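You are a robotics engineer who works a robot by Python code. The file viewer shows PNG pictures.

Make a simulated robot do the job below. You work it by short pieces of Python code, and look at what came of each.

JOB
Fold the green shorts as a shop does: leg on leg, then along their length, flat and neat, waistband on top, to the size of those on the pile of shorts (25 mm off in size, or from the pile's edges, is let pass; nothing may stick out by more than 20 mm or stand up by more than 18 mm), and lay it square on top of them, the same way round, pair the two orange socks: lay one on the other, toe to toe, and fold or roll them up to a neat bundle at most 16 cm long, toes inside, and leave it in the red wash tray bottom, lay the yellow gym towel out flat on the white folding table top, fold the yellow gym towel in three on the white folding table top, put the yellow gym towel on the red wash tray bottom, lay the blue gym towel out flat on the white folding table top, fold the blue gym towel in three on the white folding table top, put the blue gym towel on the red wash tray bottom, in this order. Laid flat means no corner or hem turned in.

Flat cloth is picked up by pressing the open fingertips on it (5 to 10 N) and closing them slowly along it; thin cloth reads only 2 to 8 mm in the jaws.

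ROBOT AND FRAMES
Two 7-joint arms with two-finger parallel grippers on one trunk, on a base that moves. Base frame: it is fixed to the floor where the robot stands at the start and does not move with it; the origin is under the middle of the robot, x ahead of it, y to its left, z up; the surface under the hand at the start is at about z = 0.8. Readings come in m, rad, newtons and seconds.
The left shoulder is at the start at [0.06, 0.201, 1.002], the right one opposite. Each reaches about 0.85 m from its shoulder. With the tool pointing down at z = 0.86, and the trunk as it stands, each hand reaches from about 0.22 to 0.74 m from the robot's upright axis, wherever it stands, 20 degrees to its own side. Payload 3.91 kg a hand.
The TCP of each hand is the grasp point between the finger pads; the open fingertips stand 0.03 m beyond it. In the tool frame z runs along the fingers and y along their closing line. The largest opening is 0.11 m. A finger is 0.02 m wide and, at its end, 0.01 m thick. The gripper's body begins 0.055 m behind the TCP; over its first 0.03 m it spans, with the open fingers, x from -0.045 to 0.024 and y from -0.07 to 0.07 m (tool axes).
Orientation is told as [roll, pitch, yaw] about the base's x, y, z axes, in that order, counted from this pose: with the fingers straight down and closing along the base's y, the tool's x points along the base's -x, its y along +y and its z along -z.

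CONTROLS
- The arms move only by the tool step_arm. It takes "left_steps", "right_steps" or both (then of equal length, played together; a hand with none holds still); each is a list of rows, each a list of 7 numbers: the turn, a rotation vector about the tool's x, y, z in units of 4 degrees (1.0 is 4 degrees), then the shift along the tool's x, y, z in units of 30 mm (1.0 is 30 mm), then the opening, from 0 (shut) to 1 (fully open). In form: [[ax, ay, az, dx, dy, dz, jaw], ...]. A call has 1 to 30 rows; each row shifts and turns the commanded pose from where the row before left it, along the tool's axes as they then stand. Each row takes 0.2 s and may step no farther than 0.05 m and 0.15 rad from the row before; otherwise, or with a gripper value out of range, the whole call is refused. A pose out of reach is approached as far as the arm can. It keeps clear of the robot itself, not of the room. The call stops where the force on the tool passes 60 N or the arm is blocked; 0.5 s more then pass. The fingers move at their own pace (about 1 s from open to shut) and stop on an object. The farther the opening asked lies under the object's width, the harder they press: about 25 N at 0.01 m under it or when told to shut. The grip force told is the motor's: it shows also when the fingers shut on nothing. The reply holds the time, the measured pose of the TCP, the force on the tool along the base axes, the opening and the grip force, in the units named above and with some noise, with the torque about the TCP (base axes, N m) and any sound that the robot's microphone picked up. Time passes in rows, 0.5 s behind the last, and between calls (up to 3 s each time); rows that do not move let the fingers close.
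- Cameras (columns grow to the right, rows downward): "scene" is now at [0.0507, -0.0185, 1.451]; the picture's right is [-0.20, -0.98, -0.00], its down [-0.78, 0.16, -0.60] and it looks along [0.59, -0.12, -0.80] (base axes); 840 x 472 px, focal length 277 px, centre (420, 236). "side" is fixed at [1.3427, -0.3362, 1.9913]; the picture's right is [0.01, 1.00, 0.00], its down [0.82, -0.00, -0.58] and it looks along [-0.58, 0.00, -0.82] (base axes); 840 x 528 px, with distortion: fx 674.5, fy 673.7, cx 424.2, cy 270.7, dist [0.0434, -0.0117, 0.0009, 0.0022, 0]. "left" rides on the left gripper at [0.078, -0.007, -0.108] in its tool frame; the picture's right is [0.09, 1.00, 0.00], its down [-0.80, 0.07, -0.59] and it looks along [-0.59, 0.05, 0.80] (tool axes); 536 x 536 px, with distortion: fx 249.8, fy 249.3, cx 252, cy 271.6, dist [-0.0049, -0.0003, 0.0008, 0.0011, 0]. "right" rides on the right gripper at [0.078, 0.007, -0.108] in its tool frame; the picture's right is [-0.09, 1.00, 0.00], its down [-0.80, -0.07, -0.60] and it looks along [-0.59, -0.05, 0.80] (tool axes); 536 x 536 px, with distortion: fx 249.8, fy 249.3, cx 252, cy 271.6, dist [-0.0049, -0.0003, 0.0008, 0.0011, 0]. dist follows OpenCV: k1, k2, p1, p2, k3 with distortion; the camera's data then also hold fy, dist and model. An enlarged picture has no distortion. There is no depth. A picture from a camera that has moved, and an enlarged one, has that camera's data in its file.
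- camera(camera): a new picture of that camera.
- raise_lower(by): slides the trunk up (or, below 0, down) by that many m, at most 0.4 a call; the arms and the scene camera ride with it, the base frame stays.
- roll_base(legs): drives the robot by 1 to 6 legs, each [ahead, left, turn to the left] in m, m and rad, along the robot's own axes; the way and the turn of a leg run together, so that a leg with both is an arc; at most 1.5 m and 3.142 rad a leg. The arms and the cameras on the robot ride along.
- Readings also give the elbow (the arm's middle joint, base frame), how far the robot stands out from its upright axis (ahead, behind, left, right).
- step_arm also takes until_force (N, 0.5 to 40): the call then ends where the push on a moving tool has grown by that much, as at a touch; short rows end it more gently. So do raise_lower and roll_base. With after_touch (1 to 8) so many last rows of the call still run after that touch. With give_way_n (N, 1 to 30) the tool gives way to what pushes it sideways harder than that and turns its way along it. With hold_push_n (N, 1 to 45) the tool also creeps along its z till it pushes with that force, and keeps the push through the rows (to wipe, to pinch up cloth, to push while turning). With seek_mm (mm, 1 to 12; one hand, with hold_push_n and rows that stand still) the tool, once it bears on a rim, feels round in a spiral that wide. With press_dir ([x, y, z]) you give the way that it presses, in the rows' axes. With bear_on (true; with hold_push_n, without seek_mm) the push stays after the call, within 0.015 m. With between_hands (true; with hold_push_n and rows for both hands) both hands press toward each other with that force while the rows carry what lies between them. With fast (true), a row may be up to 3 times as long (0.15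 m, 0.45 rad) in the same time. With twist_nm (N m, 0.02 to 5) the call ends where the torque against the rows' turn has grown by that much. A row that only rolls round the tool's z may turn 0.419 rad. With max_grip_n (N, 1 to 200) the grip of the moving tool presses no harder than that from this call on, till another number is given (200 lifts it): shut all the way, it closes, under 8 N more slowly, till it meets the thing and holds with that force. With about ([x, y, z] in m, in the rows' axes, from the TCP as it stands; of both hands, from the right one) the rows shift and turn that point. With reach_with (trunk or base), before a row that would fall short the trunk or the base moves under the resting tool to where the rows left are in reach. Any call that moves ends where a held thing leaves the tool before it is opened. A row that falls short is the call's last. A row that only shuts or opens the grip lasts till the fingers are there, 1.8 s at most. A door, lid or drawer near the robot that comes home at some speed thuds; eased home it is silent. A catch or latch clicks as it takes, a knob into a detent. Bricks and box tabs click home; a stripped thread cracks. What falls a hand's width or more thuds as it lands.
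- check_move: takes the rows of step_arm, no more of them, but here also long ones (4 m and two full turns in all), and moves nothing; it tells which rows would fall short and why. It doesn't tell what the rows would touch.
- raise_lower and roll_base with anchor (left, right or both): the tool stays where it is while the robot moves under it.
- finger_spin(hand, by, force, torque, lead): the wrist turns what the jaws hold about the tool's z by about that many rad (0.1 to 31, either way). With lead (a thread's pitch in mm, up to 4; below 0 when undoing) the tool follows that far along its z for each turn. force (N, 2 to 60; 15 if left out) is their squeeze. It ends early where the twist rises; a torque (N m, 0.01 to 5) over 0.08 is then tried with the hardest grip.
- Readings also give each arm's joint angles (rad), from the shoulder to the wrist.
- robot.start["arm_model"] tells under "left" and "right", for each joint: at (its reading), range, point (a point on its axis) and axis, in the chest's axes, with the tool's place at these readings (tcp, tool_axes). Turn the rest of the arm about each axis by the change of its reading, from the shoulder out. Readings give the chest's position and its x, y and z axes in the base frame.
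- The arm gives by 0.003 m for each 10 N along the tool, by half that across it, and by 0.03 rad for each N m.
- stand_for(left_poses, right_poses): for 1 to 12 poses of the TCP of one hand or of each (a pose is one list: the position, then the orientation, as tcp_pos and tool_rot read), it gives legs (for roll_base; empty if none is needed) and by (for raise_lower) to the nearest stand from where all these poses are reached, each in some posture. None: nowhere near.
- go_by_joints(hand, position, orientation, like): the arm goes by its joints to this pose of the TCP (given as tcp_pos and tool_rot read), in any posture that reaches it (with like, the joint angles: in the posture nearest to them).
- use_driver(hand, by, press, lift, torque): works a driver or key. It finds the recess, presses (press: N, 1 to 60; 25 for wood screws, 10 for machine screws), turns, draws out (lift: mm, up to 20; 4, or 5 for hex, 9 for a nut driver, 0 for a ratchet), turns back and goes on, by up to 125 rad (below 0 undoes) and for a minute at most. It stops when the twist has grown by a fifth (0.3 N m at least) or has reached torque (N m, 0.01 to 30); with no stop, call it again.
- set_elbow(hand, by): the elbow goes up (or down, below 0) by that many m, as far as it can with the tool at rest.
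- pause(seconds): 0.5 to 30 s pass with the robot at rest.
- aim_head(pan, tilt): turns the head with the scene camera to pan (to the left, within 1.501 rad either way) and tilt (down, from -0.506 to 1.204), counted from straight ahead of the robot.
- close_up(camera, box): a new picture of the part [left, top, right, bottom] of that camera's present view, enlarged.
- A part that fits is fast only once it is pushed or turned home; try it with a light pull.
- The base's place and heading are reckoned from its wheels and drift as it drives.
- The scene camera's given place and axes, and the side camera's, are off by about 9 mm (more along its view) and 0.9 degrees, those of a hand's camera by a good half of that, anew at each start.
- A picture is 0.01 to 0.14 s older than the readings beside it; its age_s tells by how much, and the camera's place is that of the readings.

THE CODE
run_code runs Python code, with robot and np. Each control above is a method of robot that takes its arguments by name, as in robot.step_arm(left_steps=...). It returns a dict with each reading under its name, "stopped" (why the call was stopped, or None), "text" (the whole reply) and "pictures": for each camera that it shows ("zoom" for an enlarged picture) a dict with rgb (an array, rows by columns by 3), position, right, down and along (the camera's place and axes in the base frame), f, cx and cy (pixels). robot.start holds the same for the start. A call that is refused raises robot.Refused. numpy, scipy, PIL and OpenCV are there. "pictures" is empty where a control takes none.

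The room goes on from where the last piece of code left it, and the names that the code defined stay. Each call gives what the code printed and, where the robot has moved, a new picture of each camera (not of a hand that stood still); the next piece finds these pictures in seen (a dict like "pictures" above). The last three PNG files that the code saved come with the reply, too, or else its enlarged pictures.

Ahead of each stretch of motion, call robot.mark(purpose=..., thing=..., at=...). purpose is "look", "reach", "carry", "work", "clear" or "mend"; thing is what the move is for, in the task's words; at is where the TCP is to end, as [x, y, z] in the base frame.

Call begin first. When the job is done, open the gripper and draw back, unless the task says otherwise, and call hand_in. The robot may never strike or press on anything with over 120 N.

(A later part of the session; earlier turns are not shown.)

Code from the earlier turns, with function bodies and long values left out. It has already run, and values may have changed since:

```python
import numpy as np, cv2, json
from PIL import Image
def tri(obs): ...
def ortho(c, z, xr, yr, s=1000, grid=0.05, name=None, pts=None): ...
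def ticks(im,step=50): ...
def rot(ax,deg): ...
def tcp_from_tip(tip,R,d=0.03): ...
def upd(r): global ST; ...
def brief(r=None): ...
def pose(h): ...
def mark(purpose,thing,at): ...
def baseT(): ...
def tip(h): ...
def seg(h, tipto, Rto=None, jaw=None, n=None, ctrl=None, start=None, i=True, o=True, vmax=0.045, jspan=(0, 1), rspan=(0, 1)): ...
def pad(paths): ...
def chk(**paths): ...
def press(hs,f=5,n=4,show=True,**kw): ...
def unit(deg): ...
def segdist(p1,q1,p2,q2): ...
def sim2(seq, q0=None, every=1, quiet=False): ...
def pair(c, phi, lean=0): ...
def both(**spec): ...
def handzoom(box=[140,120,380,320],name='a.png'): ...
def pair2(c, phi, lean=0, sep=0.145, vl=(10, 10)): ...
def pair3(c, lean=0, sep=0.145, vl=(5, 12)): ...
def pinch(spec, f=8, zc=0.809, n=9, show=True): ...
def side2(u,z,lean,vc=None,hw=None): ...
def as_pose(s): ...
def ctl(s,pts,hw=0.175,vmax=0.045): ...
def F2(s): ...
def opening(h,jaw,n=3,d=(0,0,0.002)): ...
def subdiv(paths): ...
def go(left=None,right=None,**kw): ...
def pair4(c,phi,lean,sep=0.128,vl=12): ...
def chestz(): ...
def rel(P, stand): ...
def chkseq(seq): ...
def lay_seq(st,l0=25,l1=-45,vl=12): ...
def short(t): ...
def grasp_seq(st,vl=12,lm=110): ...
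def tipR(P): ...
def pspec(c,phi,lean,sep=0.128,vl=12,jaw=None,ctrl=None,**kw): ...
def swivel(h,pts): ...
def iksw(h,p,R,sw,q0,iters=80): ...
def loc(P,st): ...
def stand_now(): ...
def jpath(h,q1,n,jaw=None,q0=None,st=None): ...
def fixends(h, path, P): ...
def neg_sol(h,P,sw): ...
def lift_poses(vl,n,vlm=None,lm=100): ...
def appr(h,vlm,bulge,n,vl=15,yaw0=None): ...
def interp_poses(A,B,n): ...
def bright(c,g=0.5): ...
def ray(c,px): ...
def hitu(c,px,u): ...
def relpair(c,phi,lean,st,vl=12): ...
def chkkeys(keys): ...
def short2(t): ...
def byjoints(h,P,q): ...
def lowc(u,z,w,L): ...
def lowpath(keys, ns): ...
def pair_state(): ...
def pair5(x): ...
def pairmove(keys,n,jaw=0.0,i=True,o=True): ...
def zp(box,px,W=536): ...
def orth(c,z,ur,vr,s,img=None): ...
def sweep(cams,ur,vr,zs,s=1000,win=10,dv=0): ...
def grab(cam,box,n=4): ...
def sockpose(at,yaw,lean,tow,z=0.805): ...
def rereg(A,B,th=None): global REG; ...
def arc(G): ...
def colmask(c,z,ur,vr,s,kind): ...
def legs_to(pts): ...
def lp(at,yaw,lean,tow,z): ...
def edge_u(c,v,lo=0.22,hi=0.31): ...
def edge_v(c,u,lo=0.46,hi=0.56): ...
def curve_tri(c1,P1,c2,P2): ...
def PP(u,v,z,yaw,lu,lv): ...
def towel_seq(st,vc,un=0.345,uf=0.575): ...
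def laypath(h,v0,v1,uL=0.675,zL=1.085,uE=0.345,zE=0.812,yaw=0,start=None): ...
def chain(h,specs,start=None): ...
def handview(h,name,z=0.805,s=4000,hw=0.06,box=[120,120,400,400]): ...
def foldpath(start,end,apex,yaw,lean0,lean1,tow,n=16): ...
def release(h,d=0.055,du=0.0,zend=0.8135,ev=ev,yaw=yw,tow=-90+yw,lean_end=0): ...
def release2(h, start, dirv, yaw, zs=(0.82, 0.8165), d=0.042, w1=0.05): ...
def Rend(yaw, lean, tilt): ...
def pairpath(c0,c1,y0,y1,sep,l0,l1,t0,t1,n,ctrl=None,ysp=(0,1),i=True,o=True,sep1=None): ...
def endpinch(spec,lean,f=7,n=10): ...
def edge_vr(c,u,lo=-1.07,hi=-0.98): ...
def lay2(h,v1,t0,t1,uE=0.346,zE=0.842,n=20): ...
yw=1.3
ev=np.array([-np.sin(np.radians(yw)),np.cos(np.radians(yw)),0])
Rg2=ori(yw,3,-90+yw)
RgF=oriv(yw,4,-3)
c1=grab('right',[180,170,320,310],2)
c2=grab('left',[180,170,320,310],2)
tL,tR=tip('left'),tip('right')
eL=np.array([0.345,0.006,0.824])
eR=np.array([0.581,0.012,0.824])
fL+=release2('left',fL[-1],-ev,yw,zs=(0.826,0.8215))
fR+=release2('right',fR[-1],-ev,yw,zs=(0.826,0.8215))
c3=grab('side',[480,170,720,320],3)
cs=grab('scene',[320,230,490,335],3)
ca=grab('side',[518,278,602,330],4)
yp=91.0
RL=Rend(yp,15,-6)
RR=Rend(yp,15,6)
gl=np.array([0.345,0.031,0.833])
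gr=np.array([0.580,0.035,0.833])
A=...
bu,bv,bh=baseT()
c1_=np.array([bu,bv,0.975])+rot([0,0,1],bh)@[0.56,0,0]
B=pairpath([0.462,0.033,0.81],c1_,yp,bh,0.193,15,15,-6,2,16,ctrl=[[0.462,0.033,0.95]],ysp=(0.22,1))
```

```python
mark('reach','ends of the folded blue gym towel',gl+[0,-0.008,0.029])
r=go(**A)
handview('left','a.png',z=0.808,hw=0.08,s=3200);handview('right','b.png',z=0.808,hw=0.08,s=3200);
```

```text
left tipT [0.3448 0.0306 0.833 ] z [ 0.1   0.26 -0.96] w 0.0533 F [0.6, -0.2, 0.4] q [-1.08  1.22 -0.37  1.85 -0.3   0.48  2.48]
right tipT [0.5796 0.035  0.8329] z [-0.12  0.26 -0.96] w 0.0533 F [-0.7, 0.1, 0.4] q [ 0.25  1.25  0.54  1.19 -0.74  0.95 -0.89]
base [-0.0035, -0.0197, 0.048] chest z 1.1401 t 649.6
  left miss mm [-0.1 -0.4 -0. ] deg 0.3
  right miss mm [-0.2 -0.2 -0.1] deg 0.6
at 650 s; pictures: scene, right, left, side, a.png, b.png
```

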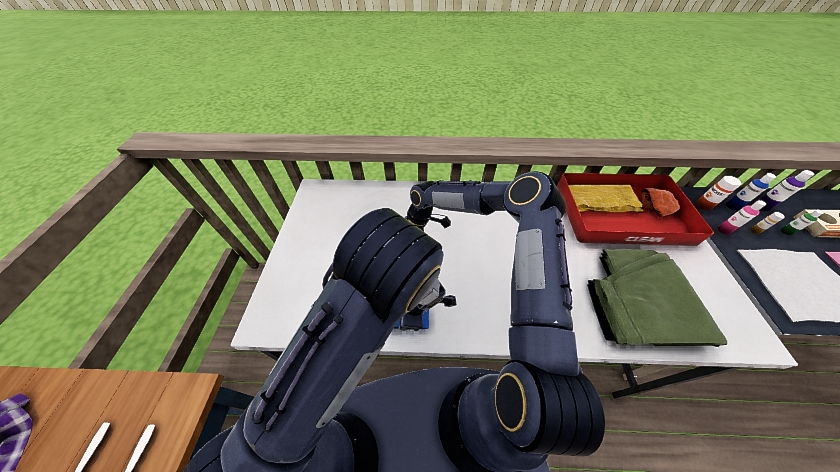

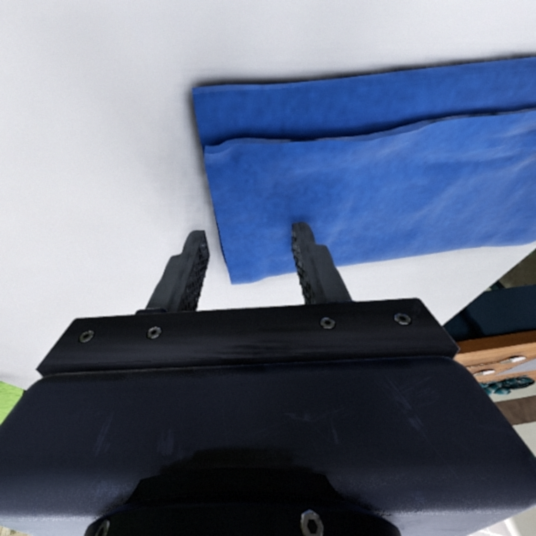

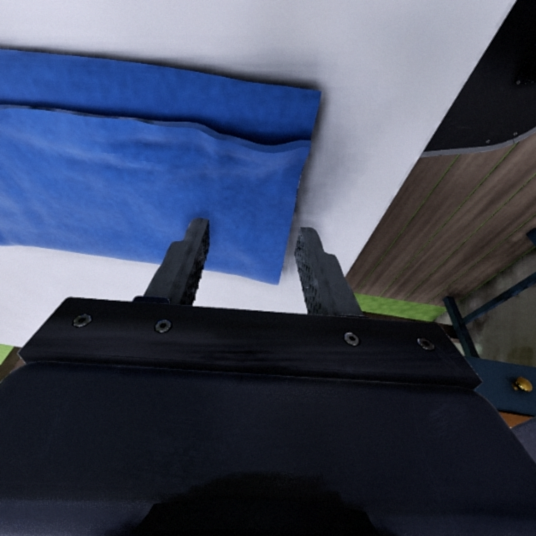

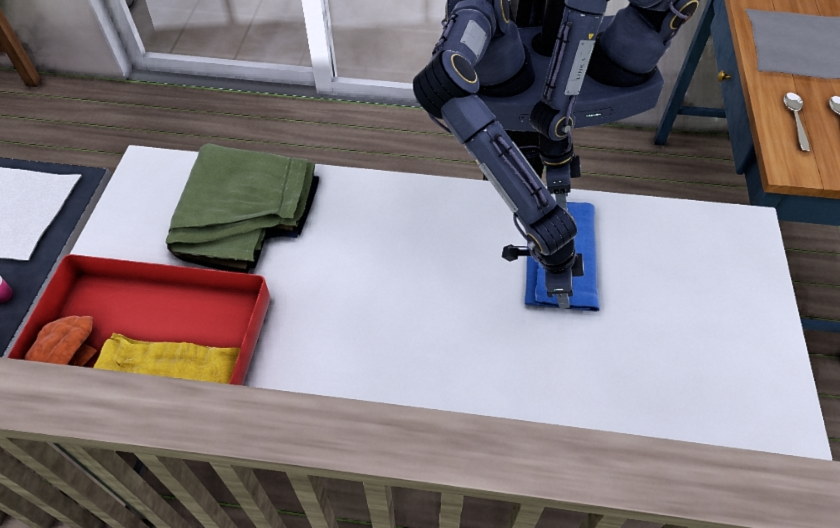

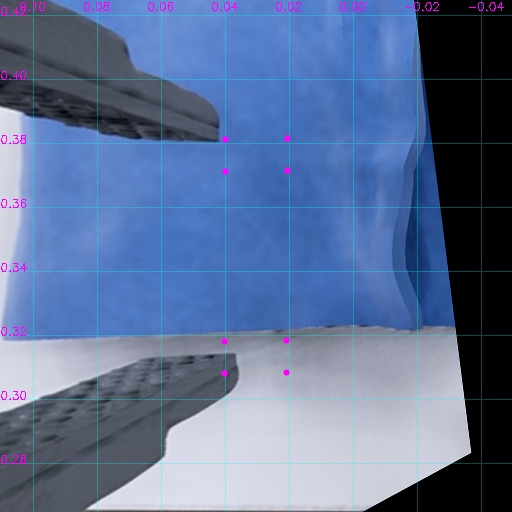

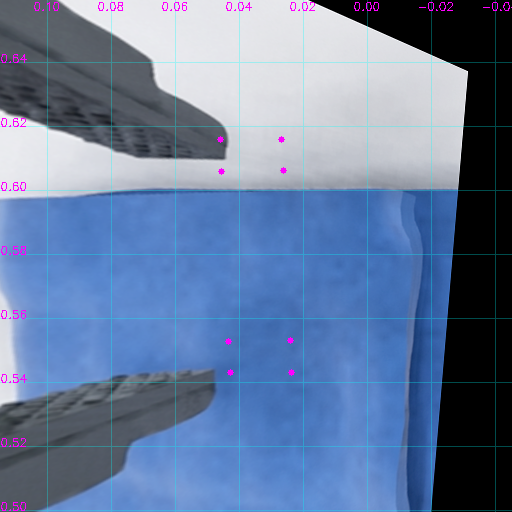

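```python
r=endpinch({'left':dict(at=[0.3442,0.032,0.814],R=RL,w=0.055,shift=-0.021),'right':dict(at=[0.5785,0.035,0.814],R=RR,w=0.055,shift=0.021)},15)
c1=grab('right',[140,100,380,340],2);c2=grab('left',[140,100,380,340],2)
Image.fromarray(np.hstack([bright(c1,0.55),bright(c2,0.55)])).save('a.png')
ca=grab('side',[505,260,625,335],3);Image.fromarray(bright(ca,0.6)).save('c.png')
```

```text
pressed [('left', array([0.3452, 0.0318, 0.808 ]), [0.2, -0.1, 4.0]), ('right', array([0.5783, 0.0349, 0.8078]), [-0.2, 0.4, 5.3])]
left tipT [0.3657 0.031  0.8105] z [ 0.11  0.26 -0.96] w 0.0112 F [-1.5, 0.2, 7.9] q [-1.04  1.29 -0.38  1.77 -0.3   0.46  2.46]
right tipT [0.5575 0.0339 0.8094] z [-0.11  0.26 -0.96] w 0.0144 F [1.9, 0.4, 6.3] q [ 0.25  1.25  0.5   1.28 -0.77  0.85 -0.85]
base [-0.0035, -0.0197, 0.048] chest z 1.1402 t 654.7
grip [22.1, 24.4]
at 655 s; pictures: scene, right, left, side, a.png, c.png
```

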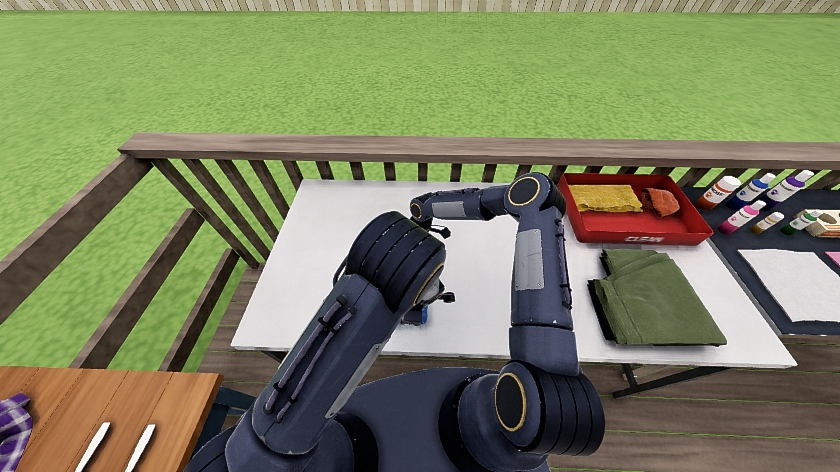

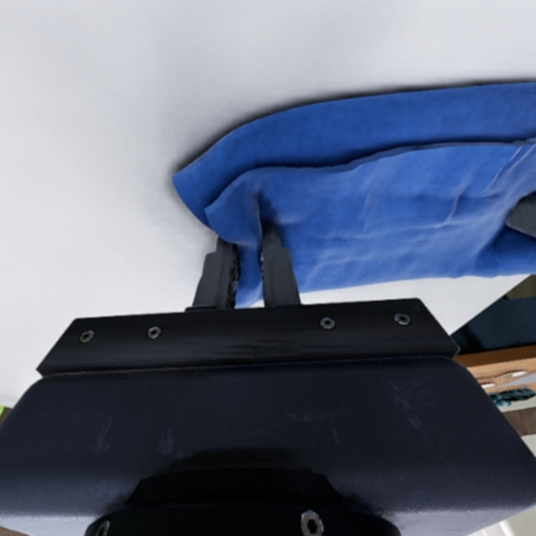

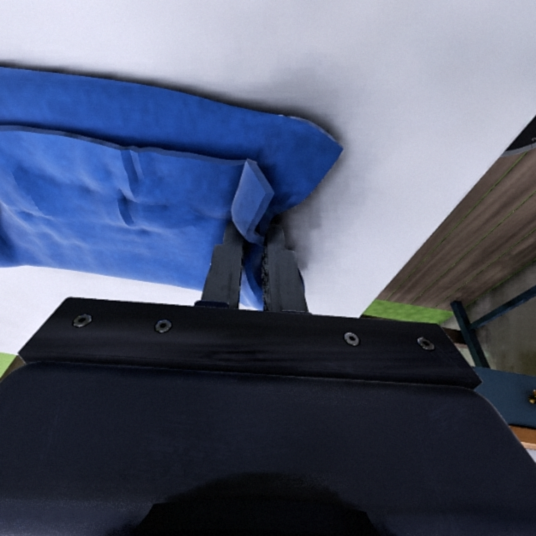

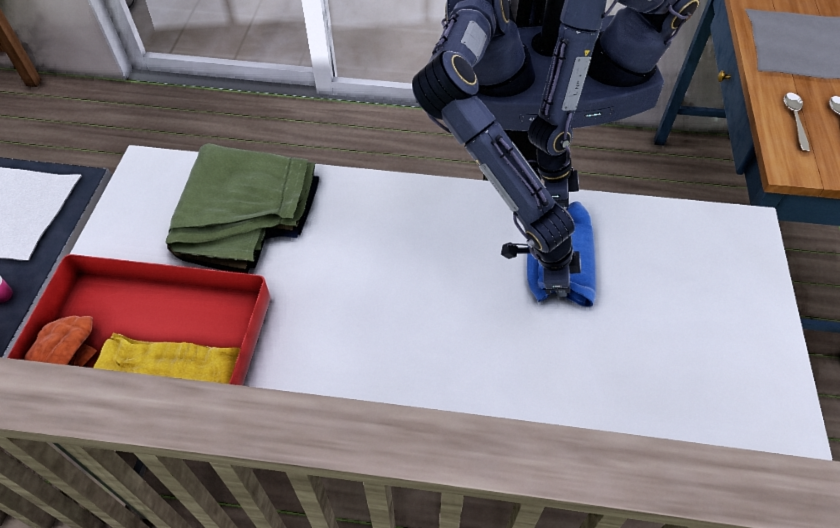

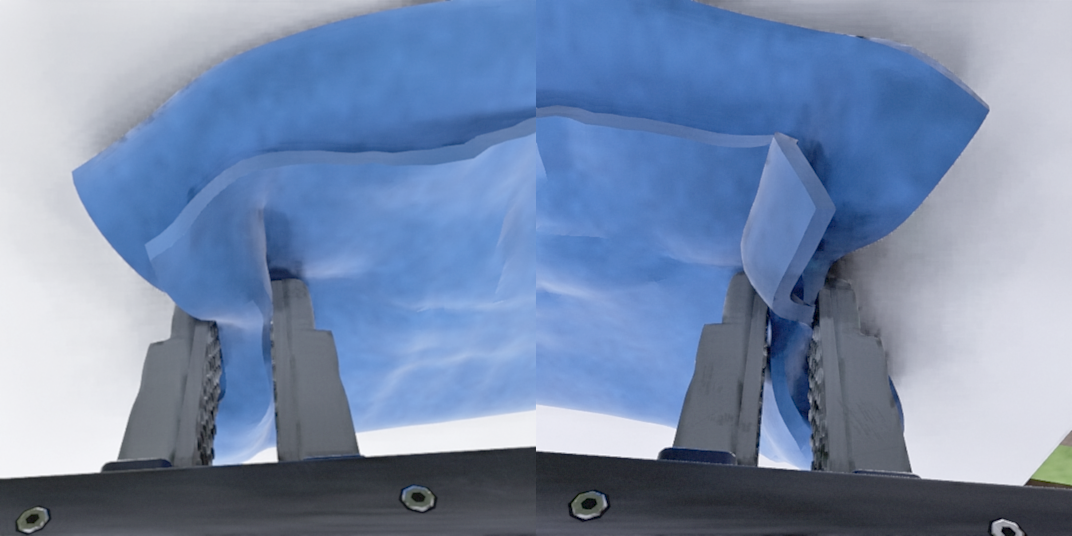

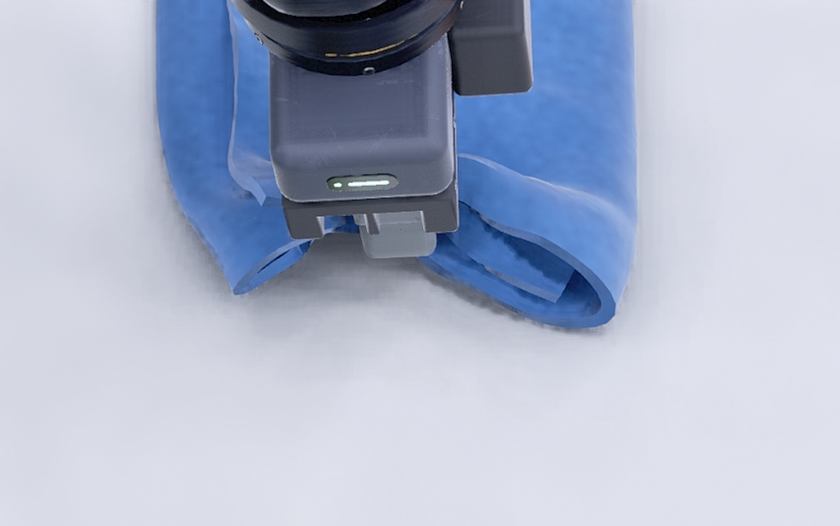

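```python
tL,tR=tip('left'),tip('right');c0=(tL+tR)/2;SEPY=np.linalg.norm(tL-tR);y0=np.degrees(np.arctan2(-(tL-tR)[0],(tL-tR)[1]));print(c0,SEPY,y0)
bu,bv,bh=baseT();c1_=np.array([bu,bv,0.98])+rot([0,0,1],bh)@[0.57,0,0]
B=pairpath(c0,c1_,y0,bh,SEPY,15,15,-6,0,17,ctrl=[c0+[0,0,0.15]],ysp=(0.22,1),sep1=SEPY)
chk(**B)
mark('carry','blue gym towel to the red wash tray',B['left'][-1][0])
r=go(**B)
c3=grab('side',[480,140,740,330],2);Image.fromarray(bright(c3,0.7)).save('c.png')
```

```text
[0.4616 0.0324 0.8099] 0.19183046460488304 90.87839723191688
17 rows: every row is in reach
left tipT [0.5237 0.2111 0.9781] z [ 0.25  0.06 -0.97] w 0.0083 F [0.8, -0.9, 0.0] q [-0.27  0.77 -0.01  1.56 -0.6   0.73  0.66]
right tipT [0.5682 0.0245 0.9769] z [ 0.25  0.06 -0.97] w 0.0079 F [-0.3, 1.0, 0.3] q [-0.23  0.78  0.07  1.57 -0.69  0.74  0.73]
base [-0.0035, -0.0197, 0.048] chest z 1.14 t 659.3
  left miss mm [ 1.1  0.4 -1.9] deg 0.3
  right miss mm [-0.9  0.1 -3.1] deg 0.3
at 659 s; pictures: scene, right, left, side, c.png
```

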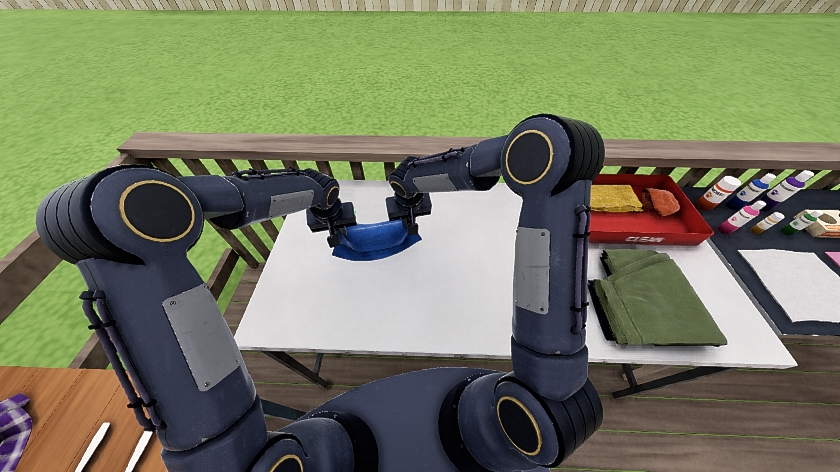

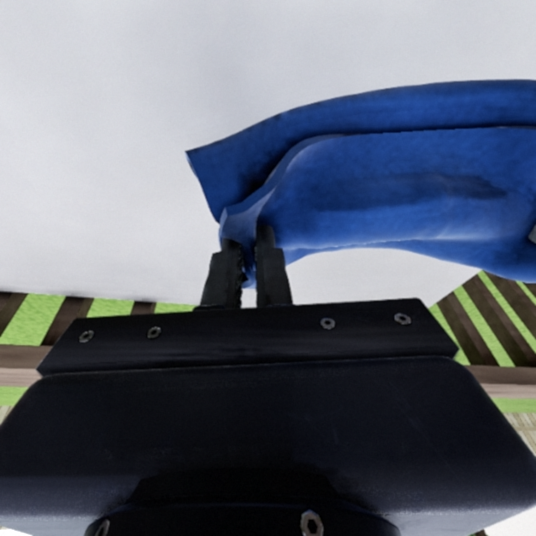

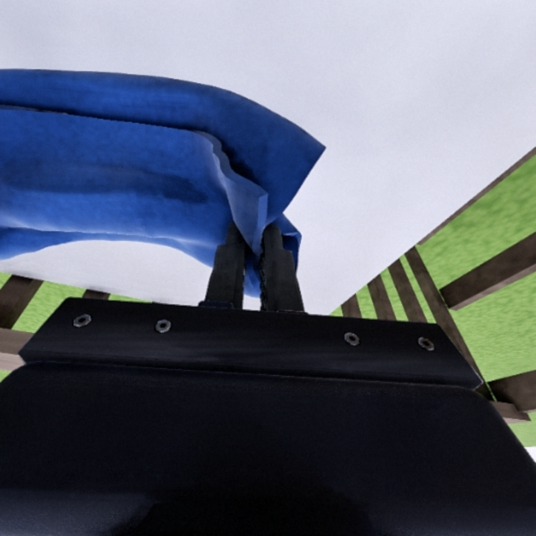

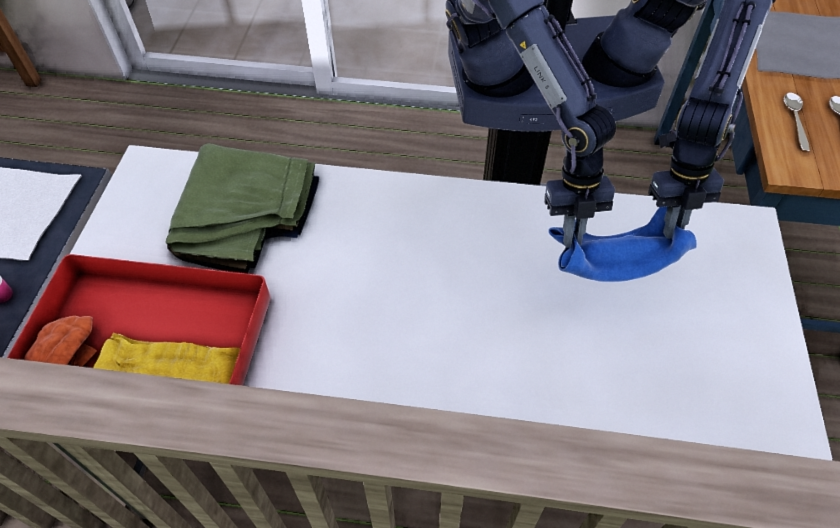

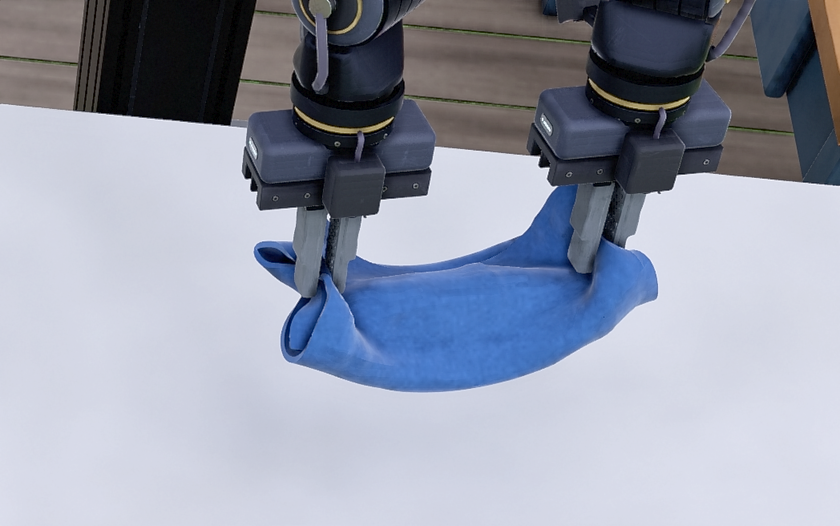

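```python
mark('carry','blue gym towel to the red wash tray',[0.57,-0.625,1.005])
r=upd(robot.roll_base(legs=legs_to([(-0.006,-0.40,0),(0.004,-0.722,0)])));brief(r);print(baseT())
cs=grab('scene',[260,160,520,410],3);cs0=grab('scene',[0,330,260,470],3)
print([ (v,edge_u(cs,v)) for v in(-0.48,-0.52,-0.88,-0.95,-1.0)],[(v,edge_u(cs0,v)) for v in(-0.1,0.0,0.05)])
print([(u,edge_vr(cs,u)) for u in(0.3,0.4,0.5,0.6)])
ortho(cs,0.801,(0.22,1.0),(-1.08,-0.40),1100,name='a.png');
```

```text
left tipT [ 0.5732 -0.6162  0.9776] z [ 0.25 -0.   -0.97] w 0.0083 F [0.6, -1.0, 0.1] q [-0.27  0.77 -0.02  1.57 -0.61  0.73  0.66]
right tipT [ 0.5693 -0.8076  0.9769] z [ 0.26 -0.01 -0.97] w 0.0079 F [-0.2, 1.3, 0.0] q [-0.23  0.77  0.06  1.58 -0.7   0.74  0.73]
base [-0.1278, -0.7012, -0.21] chest z 1.1405 t 663.5
(np.float64(0.0030771792754811025), np.float64(-0.7124480481552697), np.float64(-0.8333205141849952))
[(-0.48, (np.float64(0.25975), np.float64(205.54583333333335))), (-0.52, (np.float64(0.25775), np.float64(157.90416666666667))), (-0.88, (np.float64(0.25675), np.float64(201.69166666666666))), (-0.95, (np.float64(0.25675), np.float64(202.85833333333335))), (-1.0, (np.float64(0.25675), np.float64(206.18333333333334)))] [(-0.1, (np.float64(0.30125), np.float64(41.02564102564102))), (0.0, (np.float64(0.26225), np.float64(216.54166666666666))), (0.05, (np.float64(0.26225), np.float64(218.20416666666665)))]
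[(0.3, (np.float64(-1.01325), np.float64(204.55833333333334))), (0.4, (np.float64(-1.01425), np.float64(205.8875))), (0.5, (np.float64(-1.01425), np.float64(209.00833333333333))), (0.6, (np.float64(-1.01575), np.float64(206.0375)))]
at 664 s; pictures: scene, right, left, side, a.png
```

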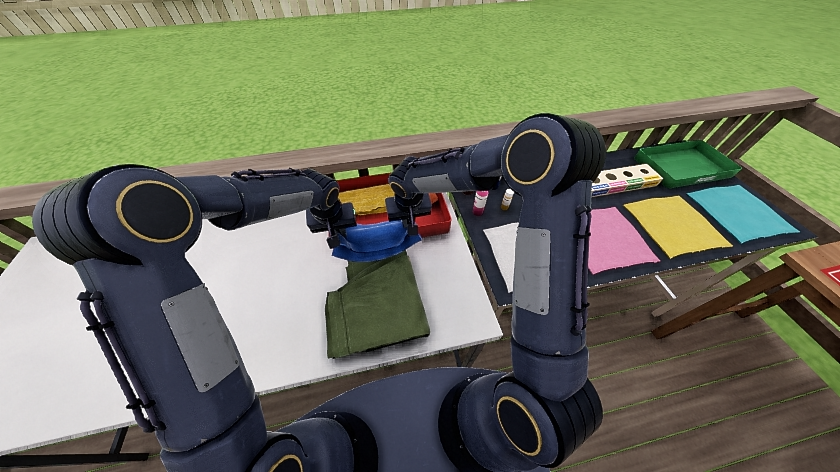

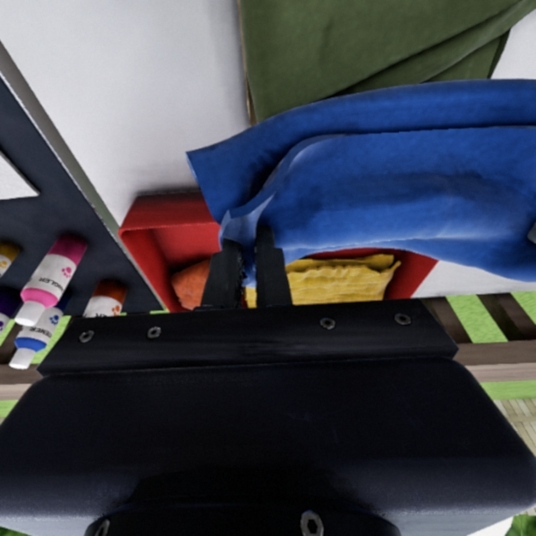

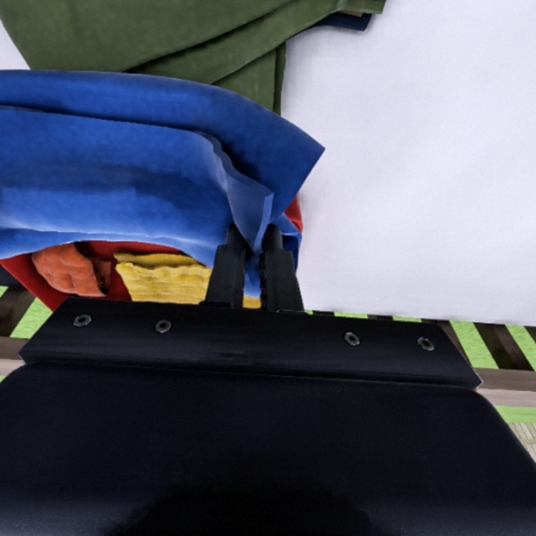

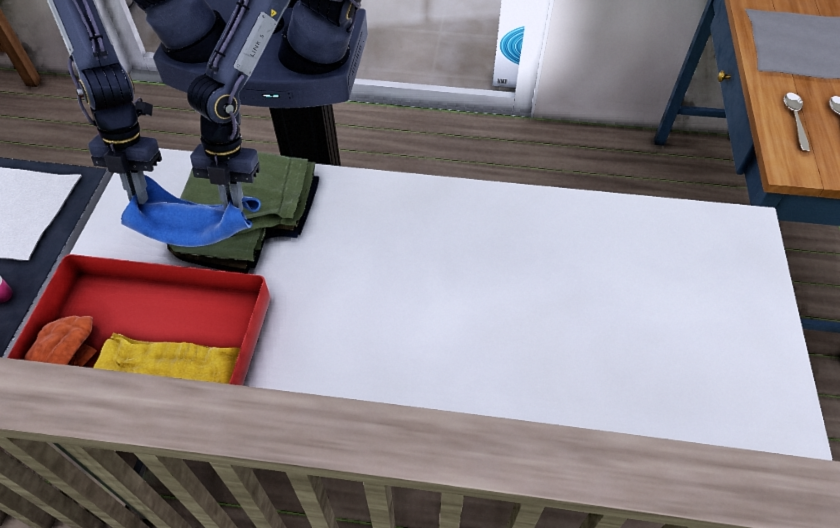

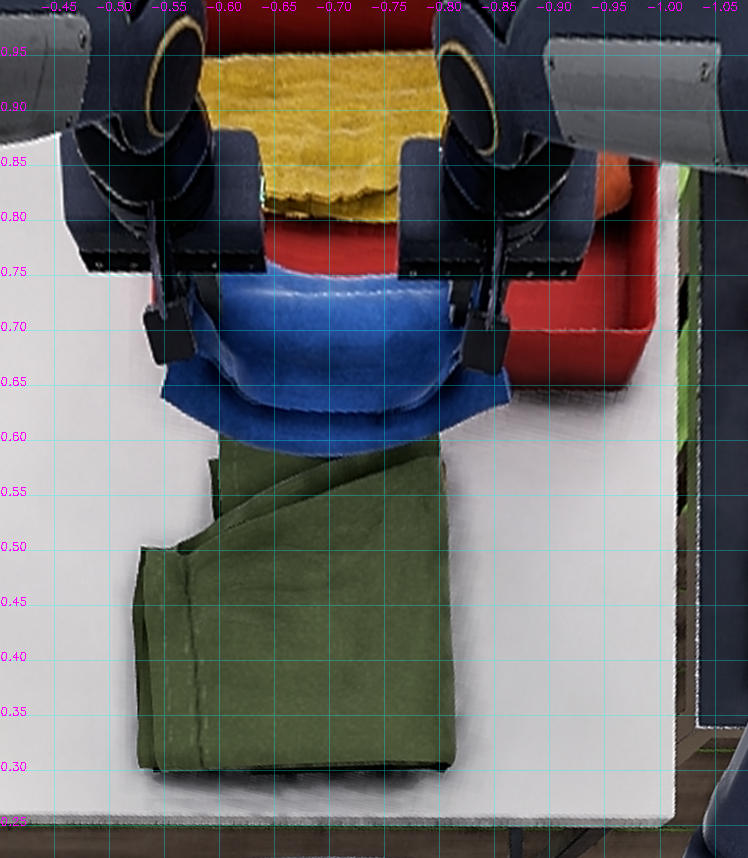

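```python
f=rereg([[0.261,-1.0275]],[[0.2563,-1.0132]],th=-0.33)
print(tip('left'),tip('right'))
cs=grab('scene',[315,205,435,272],3);cd=grab('side',[105,165,275,272],3);cR=grab('right',[170,40,536,330],3);cL=grab('left',[0,40,366,330],3)
Image.fromarray(ticks(bright(cs,0.55))).save('a.png');Image.fromarray(ticks(bright(cd,0.55))).save('b.png')
Image.fromarray(np.hstack([ticks(bright(cR,0.5)),ticks(bright(cL,0.5))])).save('c.png')
```

```text
dth -0.33 shift [-0.0047  0.0143] base [ 0.006 -0.728 -0.503]
[ 0.5756 -0.6287  0.9776] [ 0.5728 -0.8201  0.9769]
at 664 s; pictures: a.png, b.png, c.png
```

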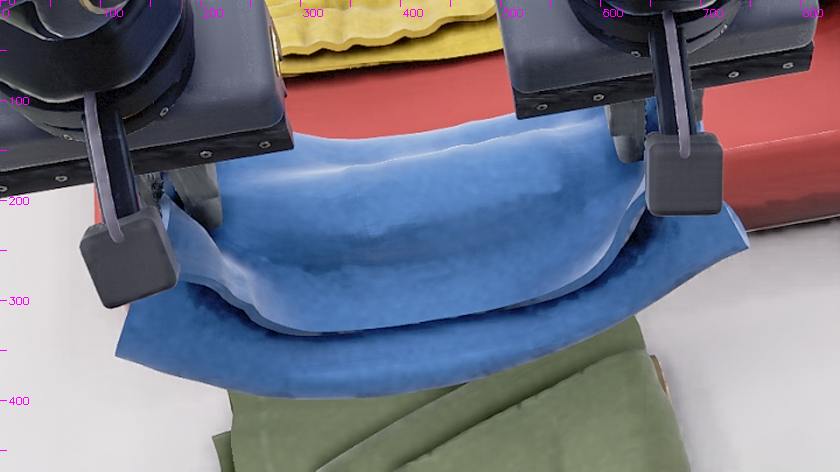

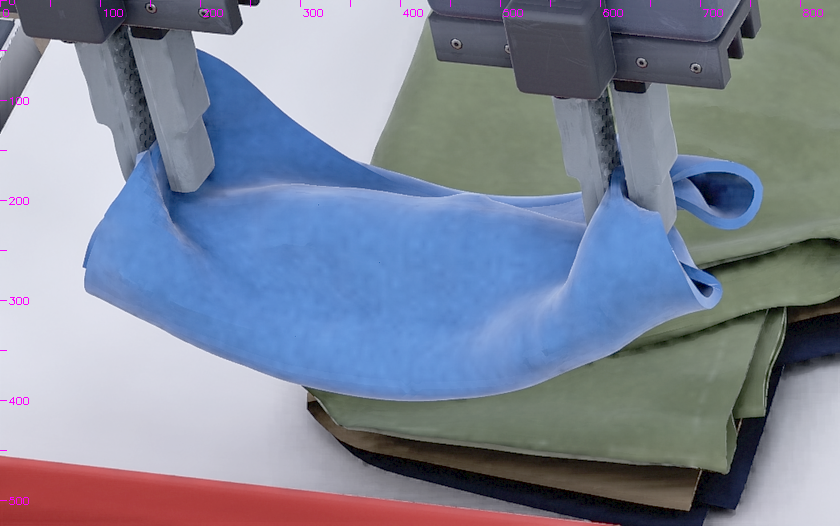

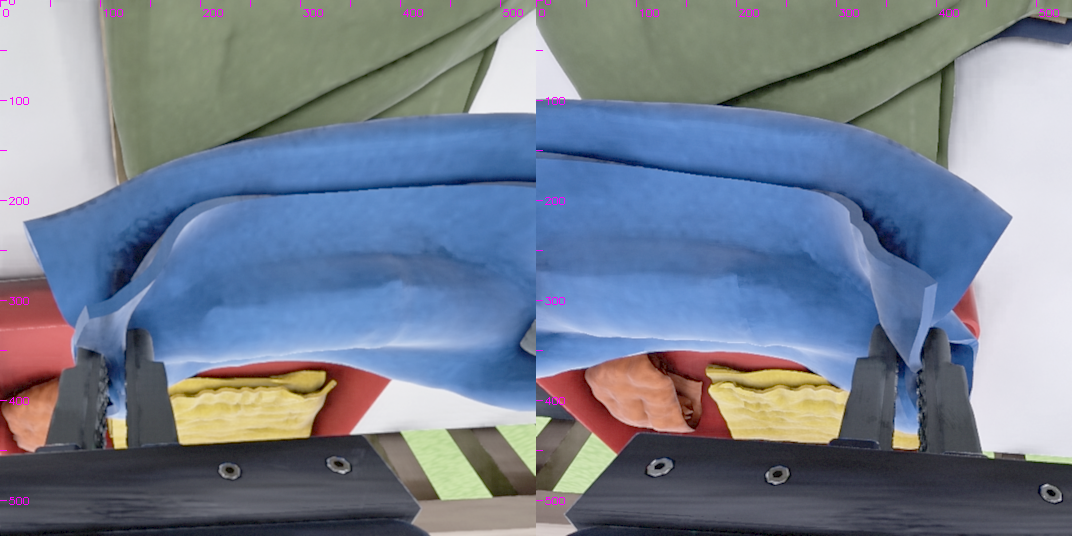

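```python
def atv(c,px,v):
    d=ray(c,px)[0];o=np.array(c['position']);return o+d*(v-o[1])/d[1]
def best_on_plane(c1,P1,c2,P2,v):
    # curves seen in two cameras: where both cut the plane v=const at the same point
    dense=lambda P:np.vstack([np.linspace(p,q,40) for p,q in zip(np.array(P[:-1],float),np.array(P[1:],float))])
    out=[]
    for p in dense(P1)[::2]:
        pass
print('near edge');curve_tri(cR,[(200,150),(300,127),(400,116),(500,112)],cs,[(116,356),(200,385),(290,398),(400,396),(500,372),(600,332),(680,287),(748,247)])
print('top hem');curve_tri(cR,[(250,195),(350,188),(450,183)],cs,[(250,315),(320,334),(420,322),(520,302),(590,280)])
print('far edge');curve_tri(cd,[(250,368),(330,392),(420,400),(520,388),(620,352)],cR,[(170,378),(250,363),(310,361),(380,378),(450,398),(530,410)])
curve_tri(cd,[(330,392),(420,400),(520,388)],cs,[(295,132),(340,139),(400,135),(460,122),(520,112)])
print('corners',tri([(cs,(116,356)),(cL,(476,217))]),tri([(cs,(748,247)),(cR,(24,222))]))
```

```text
near edge
(200, 150) [ 0.5146 -0.7823  0.9284] 0.0002
(300, 127) [ 0.5145 -0.7388  0.9138] 0.0001
(400, 116) [ 0.5153 -0.6962  0.9098] 0.0001
(500, 112) [ 0.5133 -0.6658  0.9226] 0.0001
top hem
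(250, 195) [ 0.5236 -0.7664  0.9507] 0.0001
(350, 188) [ 0.5297 -0.7225  0.9388] 0.0
(450, 183) [ 0.5309 -0.6835  0.9398] 0.0
far edge
(250, 368) [ 0.6327 -0.7756  0.9419] 0.0002
(330, 392) [ 0.6351 -0.7432  0.935 ] 0.0004
(420, 400) [ 0.6352 -0.7063  0.9359] 0.0002
(520, 388) [ 0.6379 -0.6592  0.9553] 0.0002
(620, 352) [ 0.6337 -0.6142  0.9803] 0.0003
(330, 392) [ 0.6356 -0.7429  0.9356] 0.0003
(420, 400) [ 0.6351 -0.706   0.936 ] 0.0001
(520, 388) [ 0.633  -0.6682  0.9471] 0.0051
corners (array([ 0.5293, -0.5948,  0.9529]), [0.0, 0.0]) (array([ 0.5199, -0.8498,  0.9637]), [0.0003, 0.0003])
at 664 s; pictures: none, as the robot has not moved
```

```python
tL,tR=tip('left'),tip('right');c0=(tL+tR)/2;y0=np.degrees(np.arctan2(-(tL-tR)[0],(tL-tR)[1]));VC=-0.725
B1=pairpath(c0,[0.714,VC,0.878],y0,0,0.1915,15,15,0,0,11,ctrl=[[0.69,VC,0.99],[0.716,VC,0.985],[0.714,VC,0.94]],sep1=0.190,o=False)
B2=pairpath([0.714,VC,0.878],[0.724,VC,0.819],0,0,0.190,15,15,0,0,8,ctrl=[[0.718,VC,0.862],[0.735,VC,0.85],[0.727,VC,0.835]],i=False)
for P in B1['left']+B2['left']:print(np.round(tipR(P)[0],3),end=' ')
chk(left=B1['left']+B2['left'],right=B1['right']+B2['right'])
mark('carry','blue gym towel to the red wash tray',B2['left'][-1][0])
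r=go(left=B1['left']+B2['left'],right=B1['right']+B2['right'])
cs=grab('scene',[310,165,480,260],3);cd=grab('side',[40,255,280,400],3)
Image.fromarray(bright(cs,0.7)).save('a.png');Image.fromarray(bright(cd,0.7)).save('b.png')
ortho(cd,0.812,(0.62,0.87),(-0.95,-0.54),2000,name='c.png');
```

```text
[ 0.584 -0.629  0.978] [ 0.608 -0.629  0.98 ] [ 0.64  -0.629  0.982] [ 0.667 -0.629  0.982] [ 0.686 -0.629  0.977] [ 0.699 -0.63   0.97 ] [ 0.707 -0.63   0.958] [ 0.712 -0.63   0.943] [ 0.714 -0.63   0.924] [ 0.714 -0.63   0.903] [ 0.714 -0.63   0.878] [ 0.717 -0.63   0.869] [ 0.722 -0.63   0.861] [ 0.726 -0.63   0.853] [ 0.728 -0.63   0.845] [ 0.728 -0.63   0.837] [ 0.726 -0.63   0.828] [ 0.724 -0.63   0.821] [ 0.724 -0.63   0.819] 19 rows: every row is in reach
left tipT [ 0.7258 -0.6301  0.8225] z [ 0.26 -0.   -0.97] w 0.0083 F [1.3, -0.1, 7.2] q [-0.1   1.42  0.01  0.72 -0.53  0.82  0.39]
right tipT [ 0.7246 -0.8205  0.8203] z [ 0.26 -0.   -0.97] w 0.0076 F [-0.4, -0.4, 4.0] q [-0.09  1.44  0.08  0.7  -0.61  0.85  0.42]
base [-0.1276, -0.7013, -0.21] chest z 1.1406 t 668.0
  left miss mm [ 1.8 -0.   3.5] deg 0.3
  right miss mm [ 0.7 -0.4  1.3] deg 0.2
at 668 s; pictures: scene, right, left, side, a.png, b.png, c.png
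```

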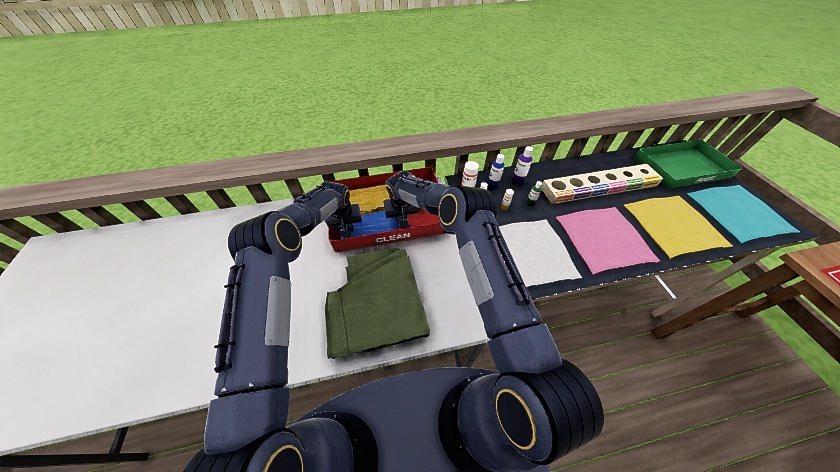

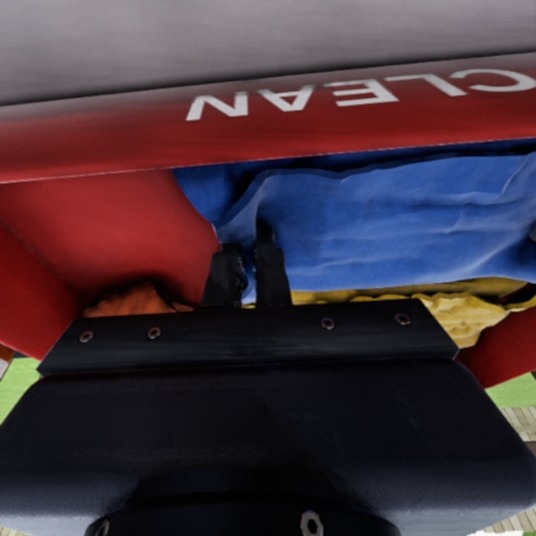

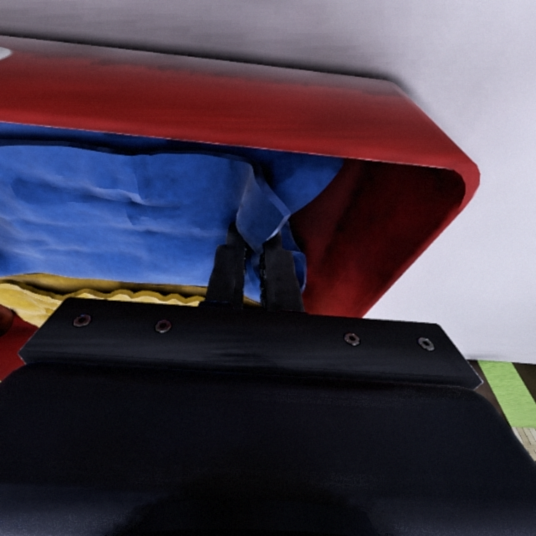

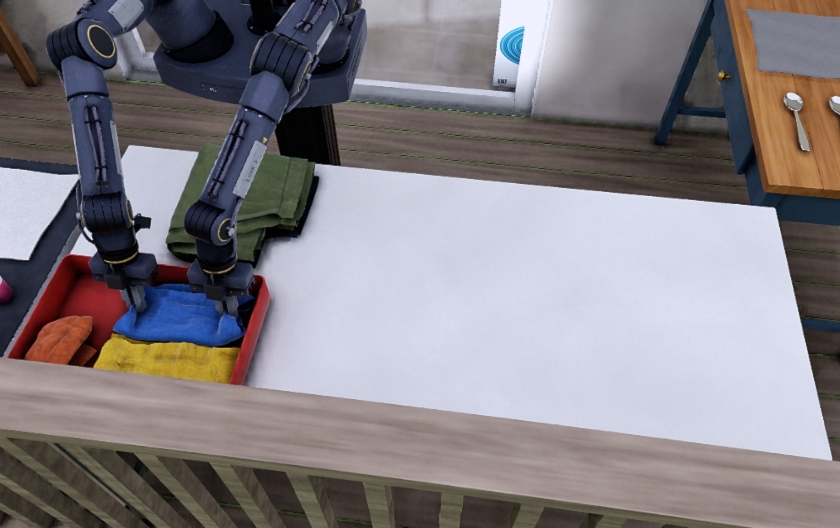

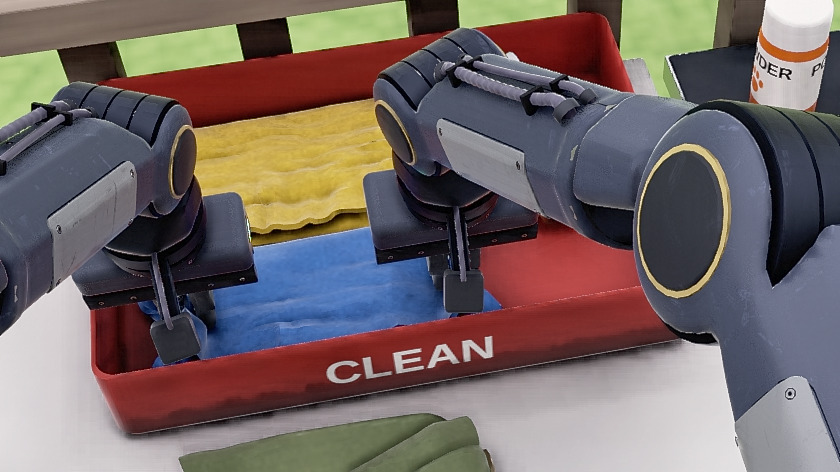

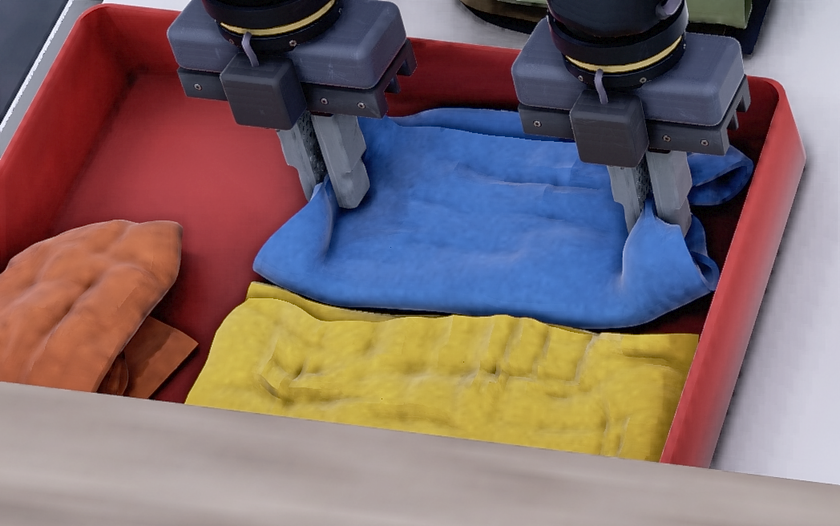

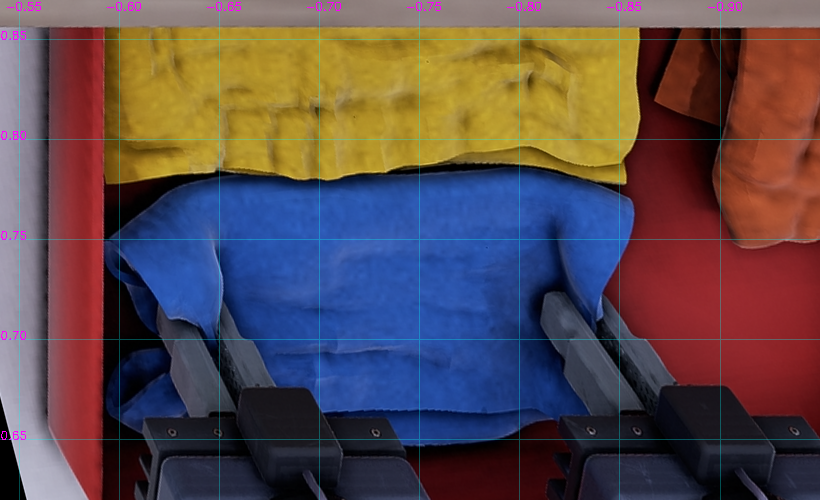

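```python
mark('clear','blue gym towel',[0.70,-0.617,0.92])
P={}
for h,sg,w in(('left',1,0.036),('right',-1,0.048)):
    p,R=pose(h);t=tip(h);a=[]
    for w1,w2 in zip([0.018,0.027,w,w,w],[0.008,0.012,0.021,0.031,w]):
        a.append((tcp_from_tip(t+sg*R[:,1]*(w2-0.008)/2+[0,0,0.001],R),R,w1/0.11))
    t1=a[-1][0]+R[:,2]*0.03
    a+=seg(h,t1+[-0.012,0,0.075],R,start=a[-1],ctrl=[t1+[-0.002,0,0.04]],n=6)
    P[h]=a
r=go(**P)
cs=grab('scene',[310,165,480,260],3);cd=grab('side',[40,255,280,400],3)
Image.fromarray(bright(cs,0.7)).save('a.png');Image.fromarray(bright(cd,0.7)).save('b.png')
c1=grab('right',[80,40,400,360],3);c2=grab('left',[110,40,430,360],3)
Image.fromarray(np.hstack([bright(c1,0.55),bright(c2,0.55)])).save('c.png')
```

```text
left tipT [ 0.7128 -0.6174  0.895 ] z [ 0.26 -0.   -0.97] w 0.0364 F [0.5, -0.3, 0.2] q [-0.13  1.22  0.01  0.89 -0.52  0.87  0.4 ]
right tipT [ 0.7123 -0.8405  0.8955] z [ 0.26 -0.   -0.97] w 0.0479 F [-0.2, 0.4, 0.1] q [-0.09  1.23  0.12  0.88 -0.63  0.89  0.44]
base [-0.1276, -0.7013, -0.21] chest z 1.141 t 670.6
  left miss mm [-0.9 -1.3 -3.5] deg 0.4
  right miss mm [-0.3 -0.1 -0.8] deg 0.1
at 671 s; pictures: scene, right, left, side, a.png, b.png, c.png
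```

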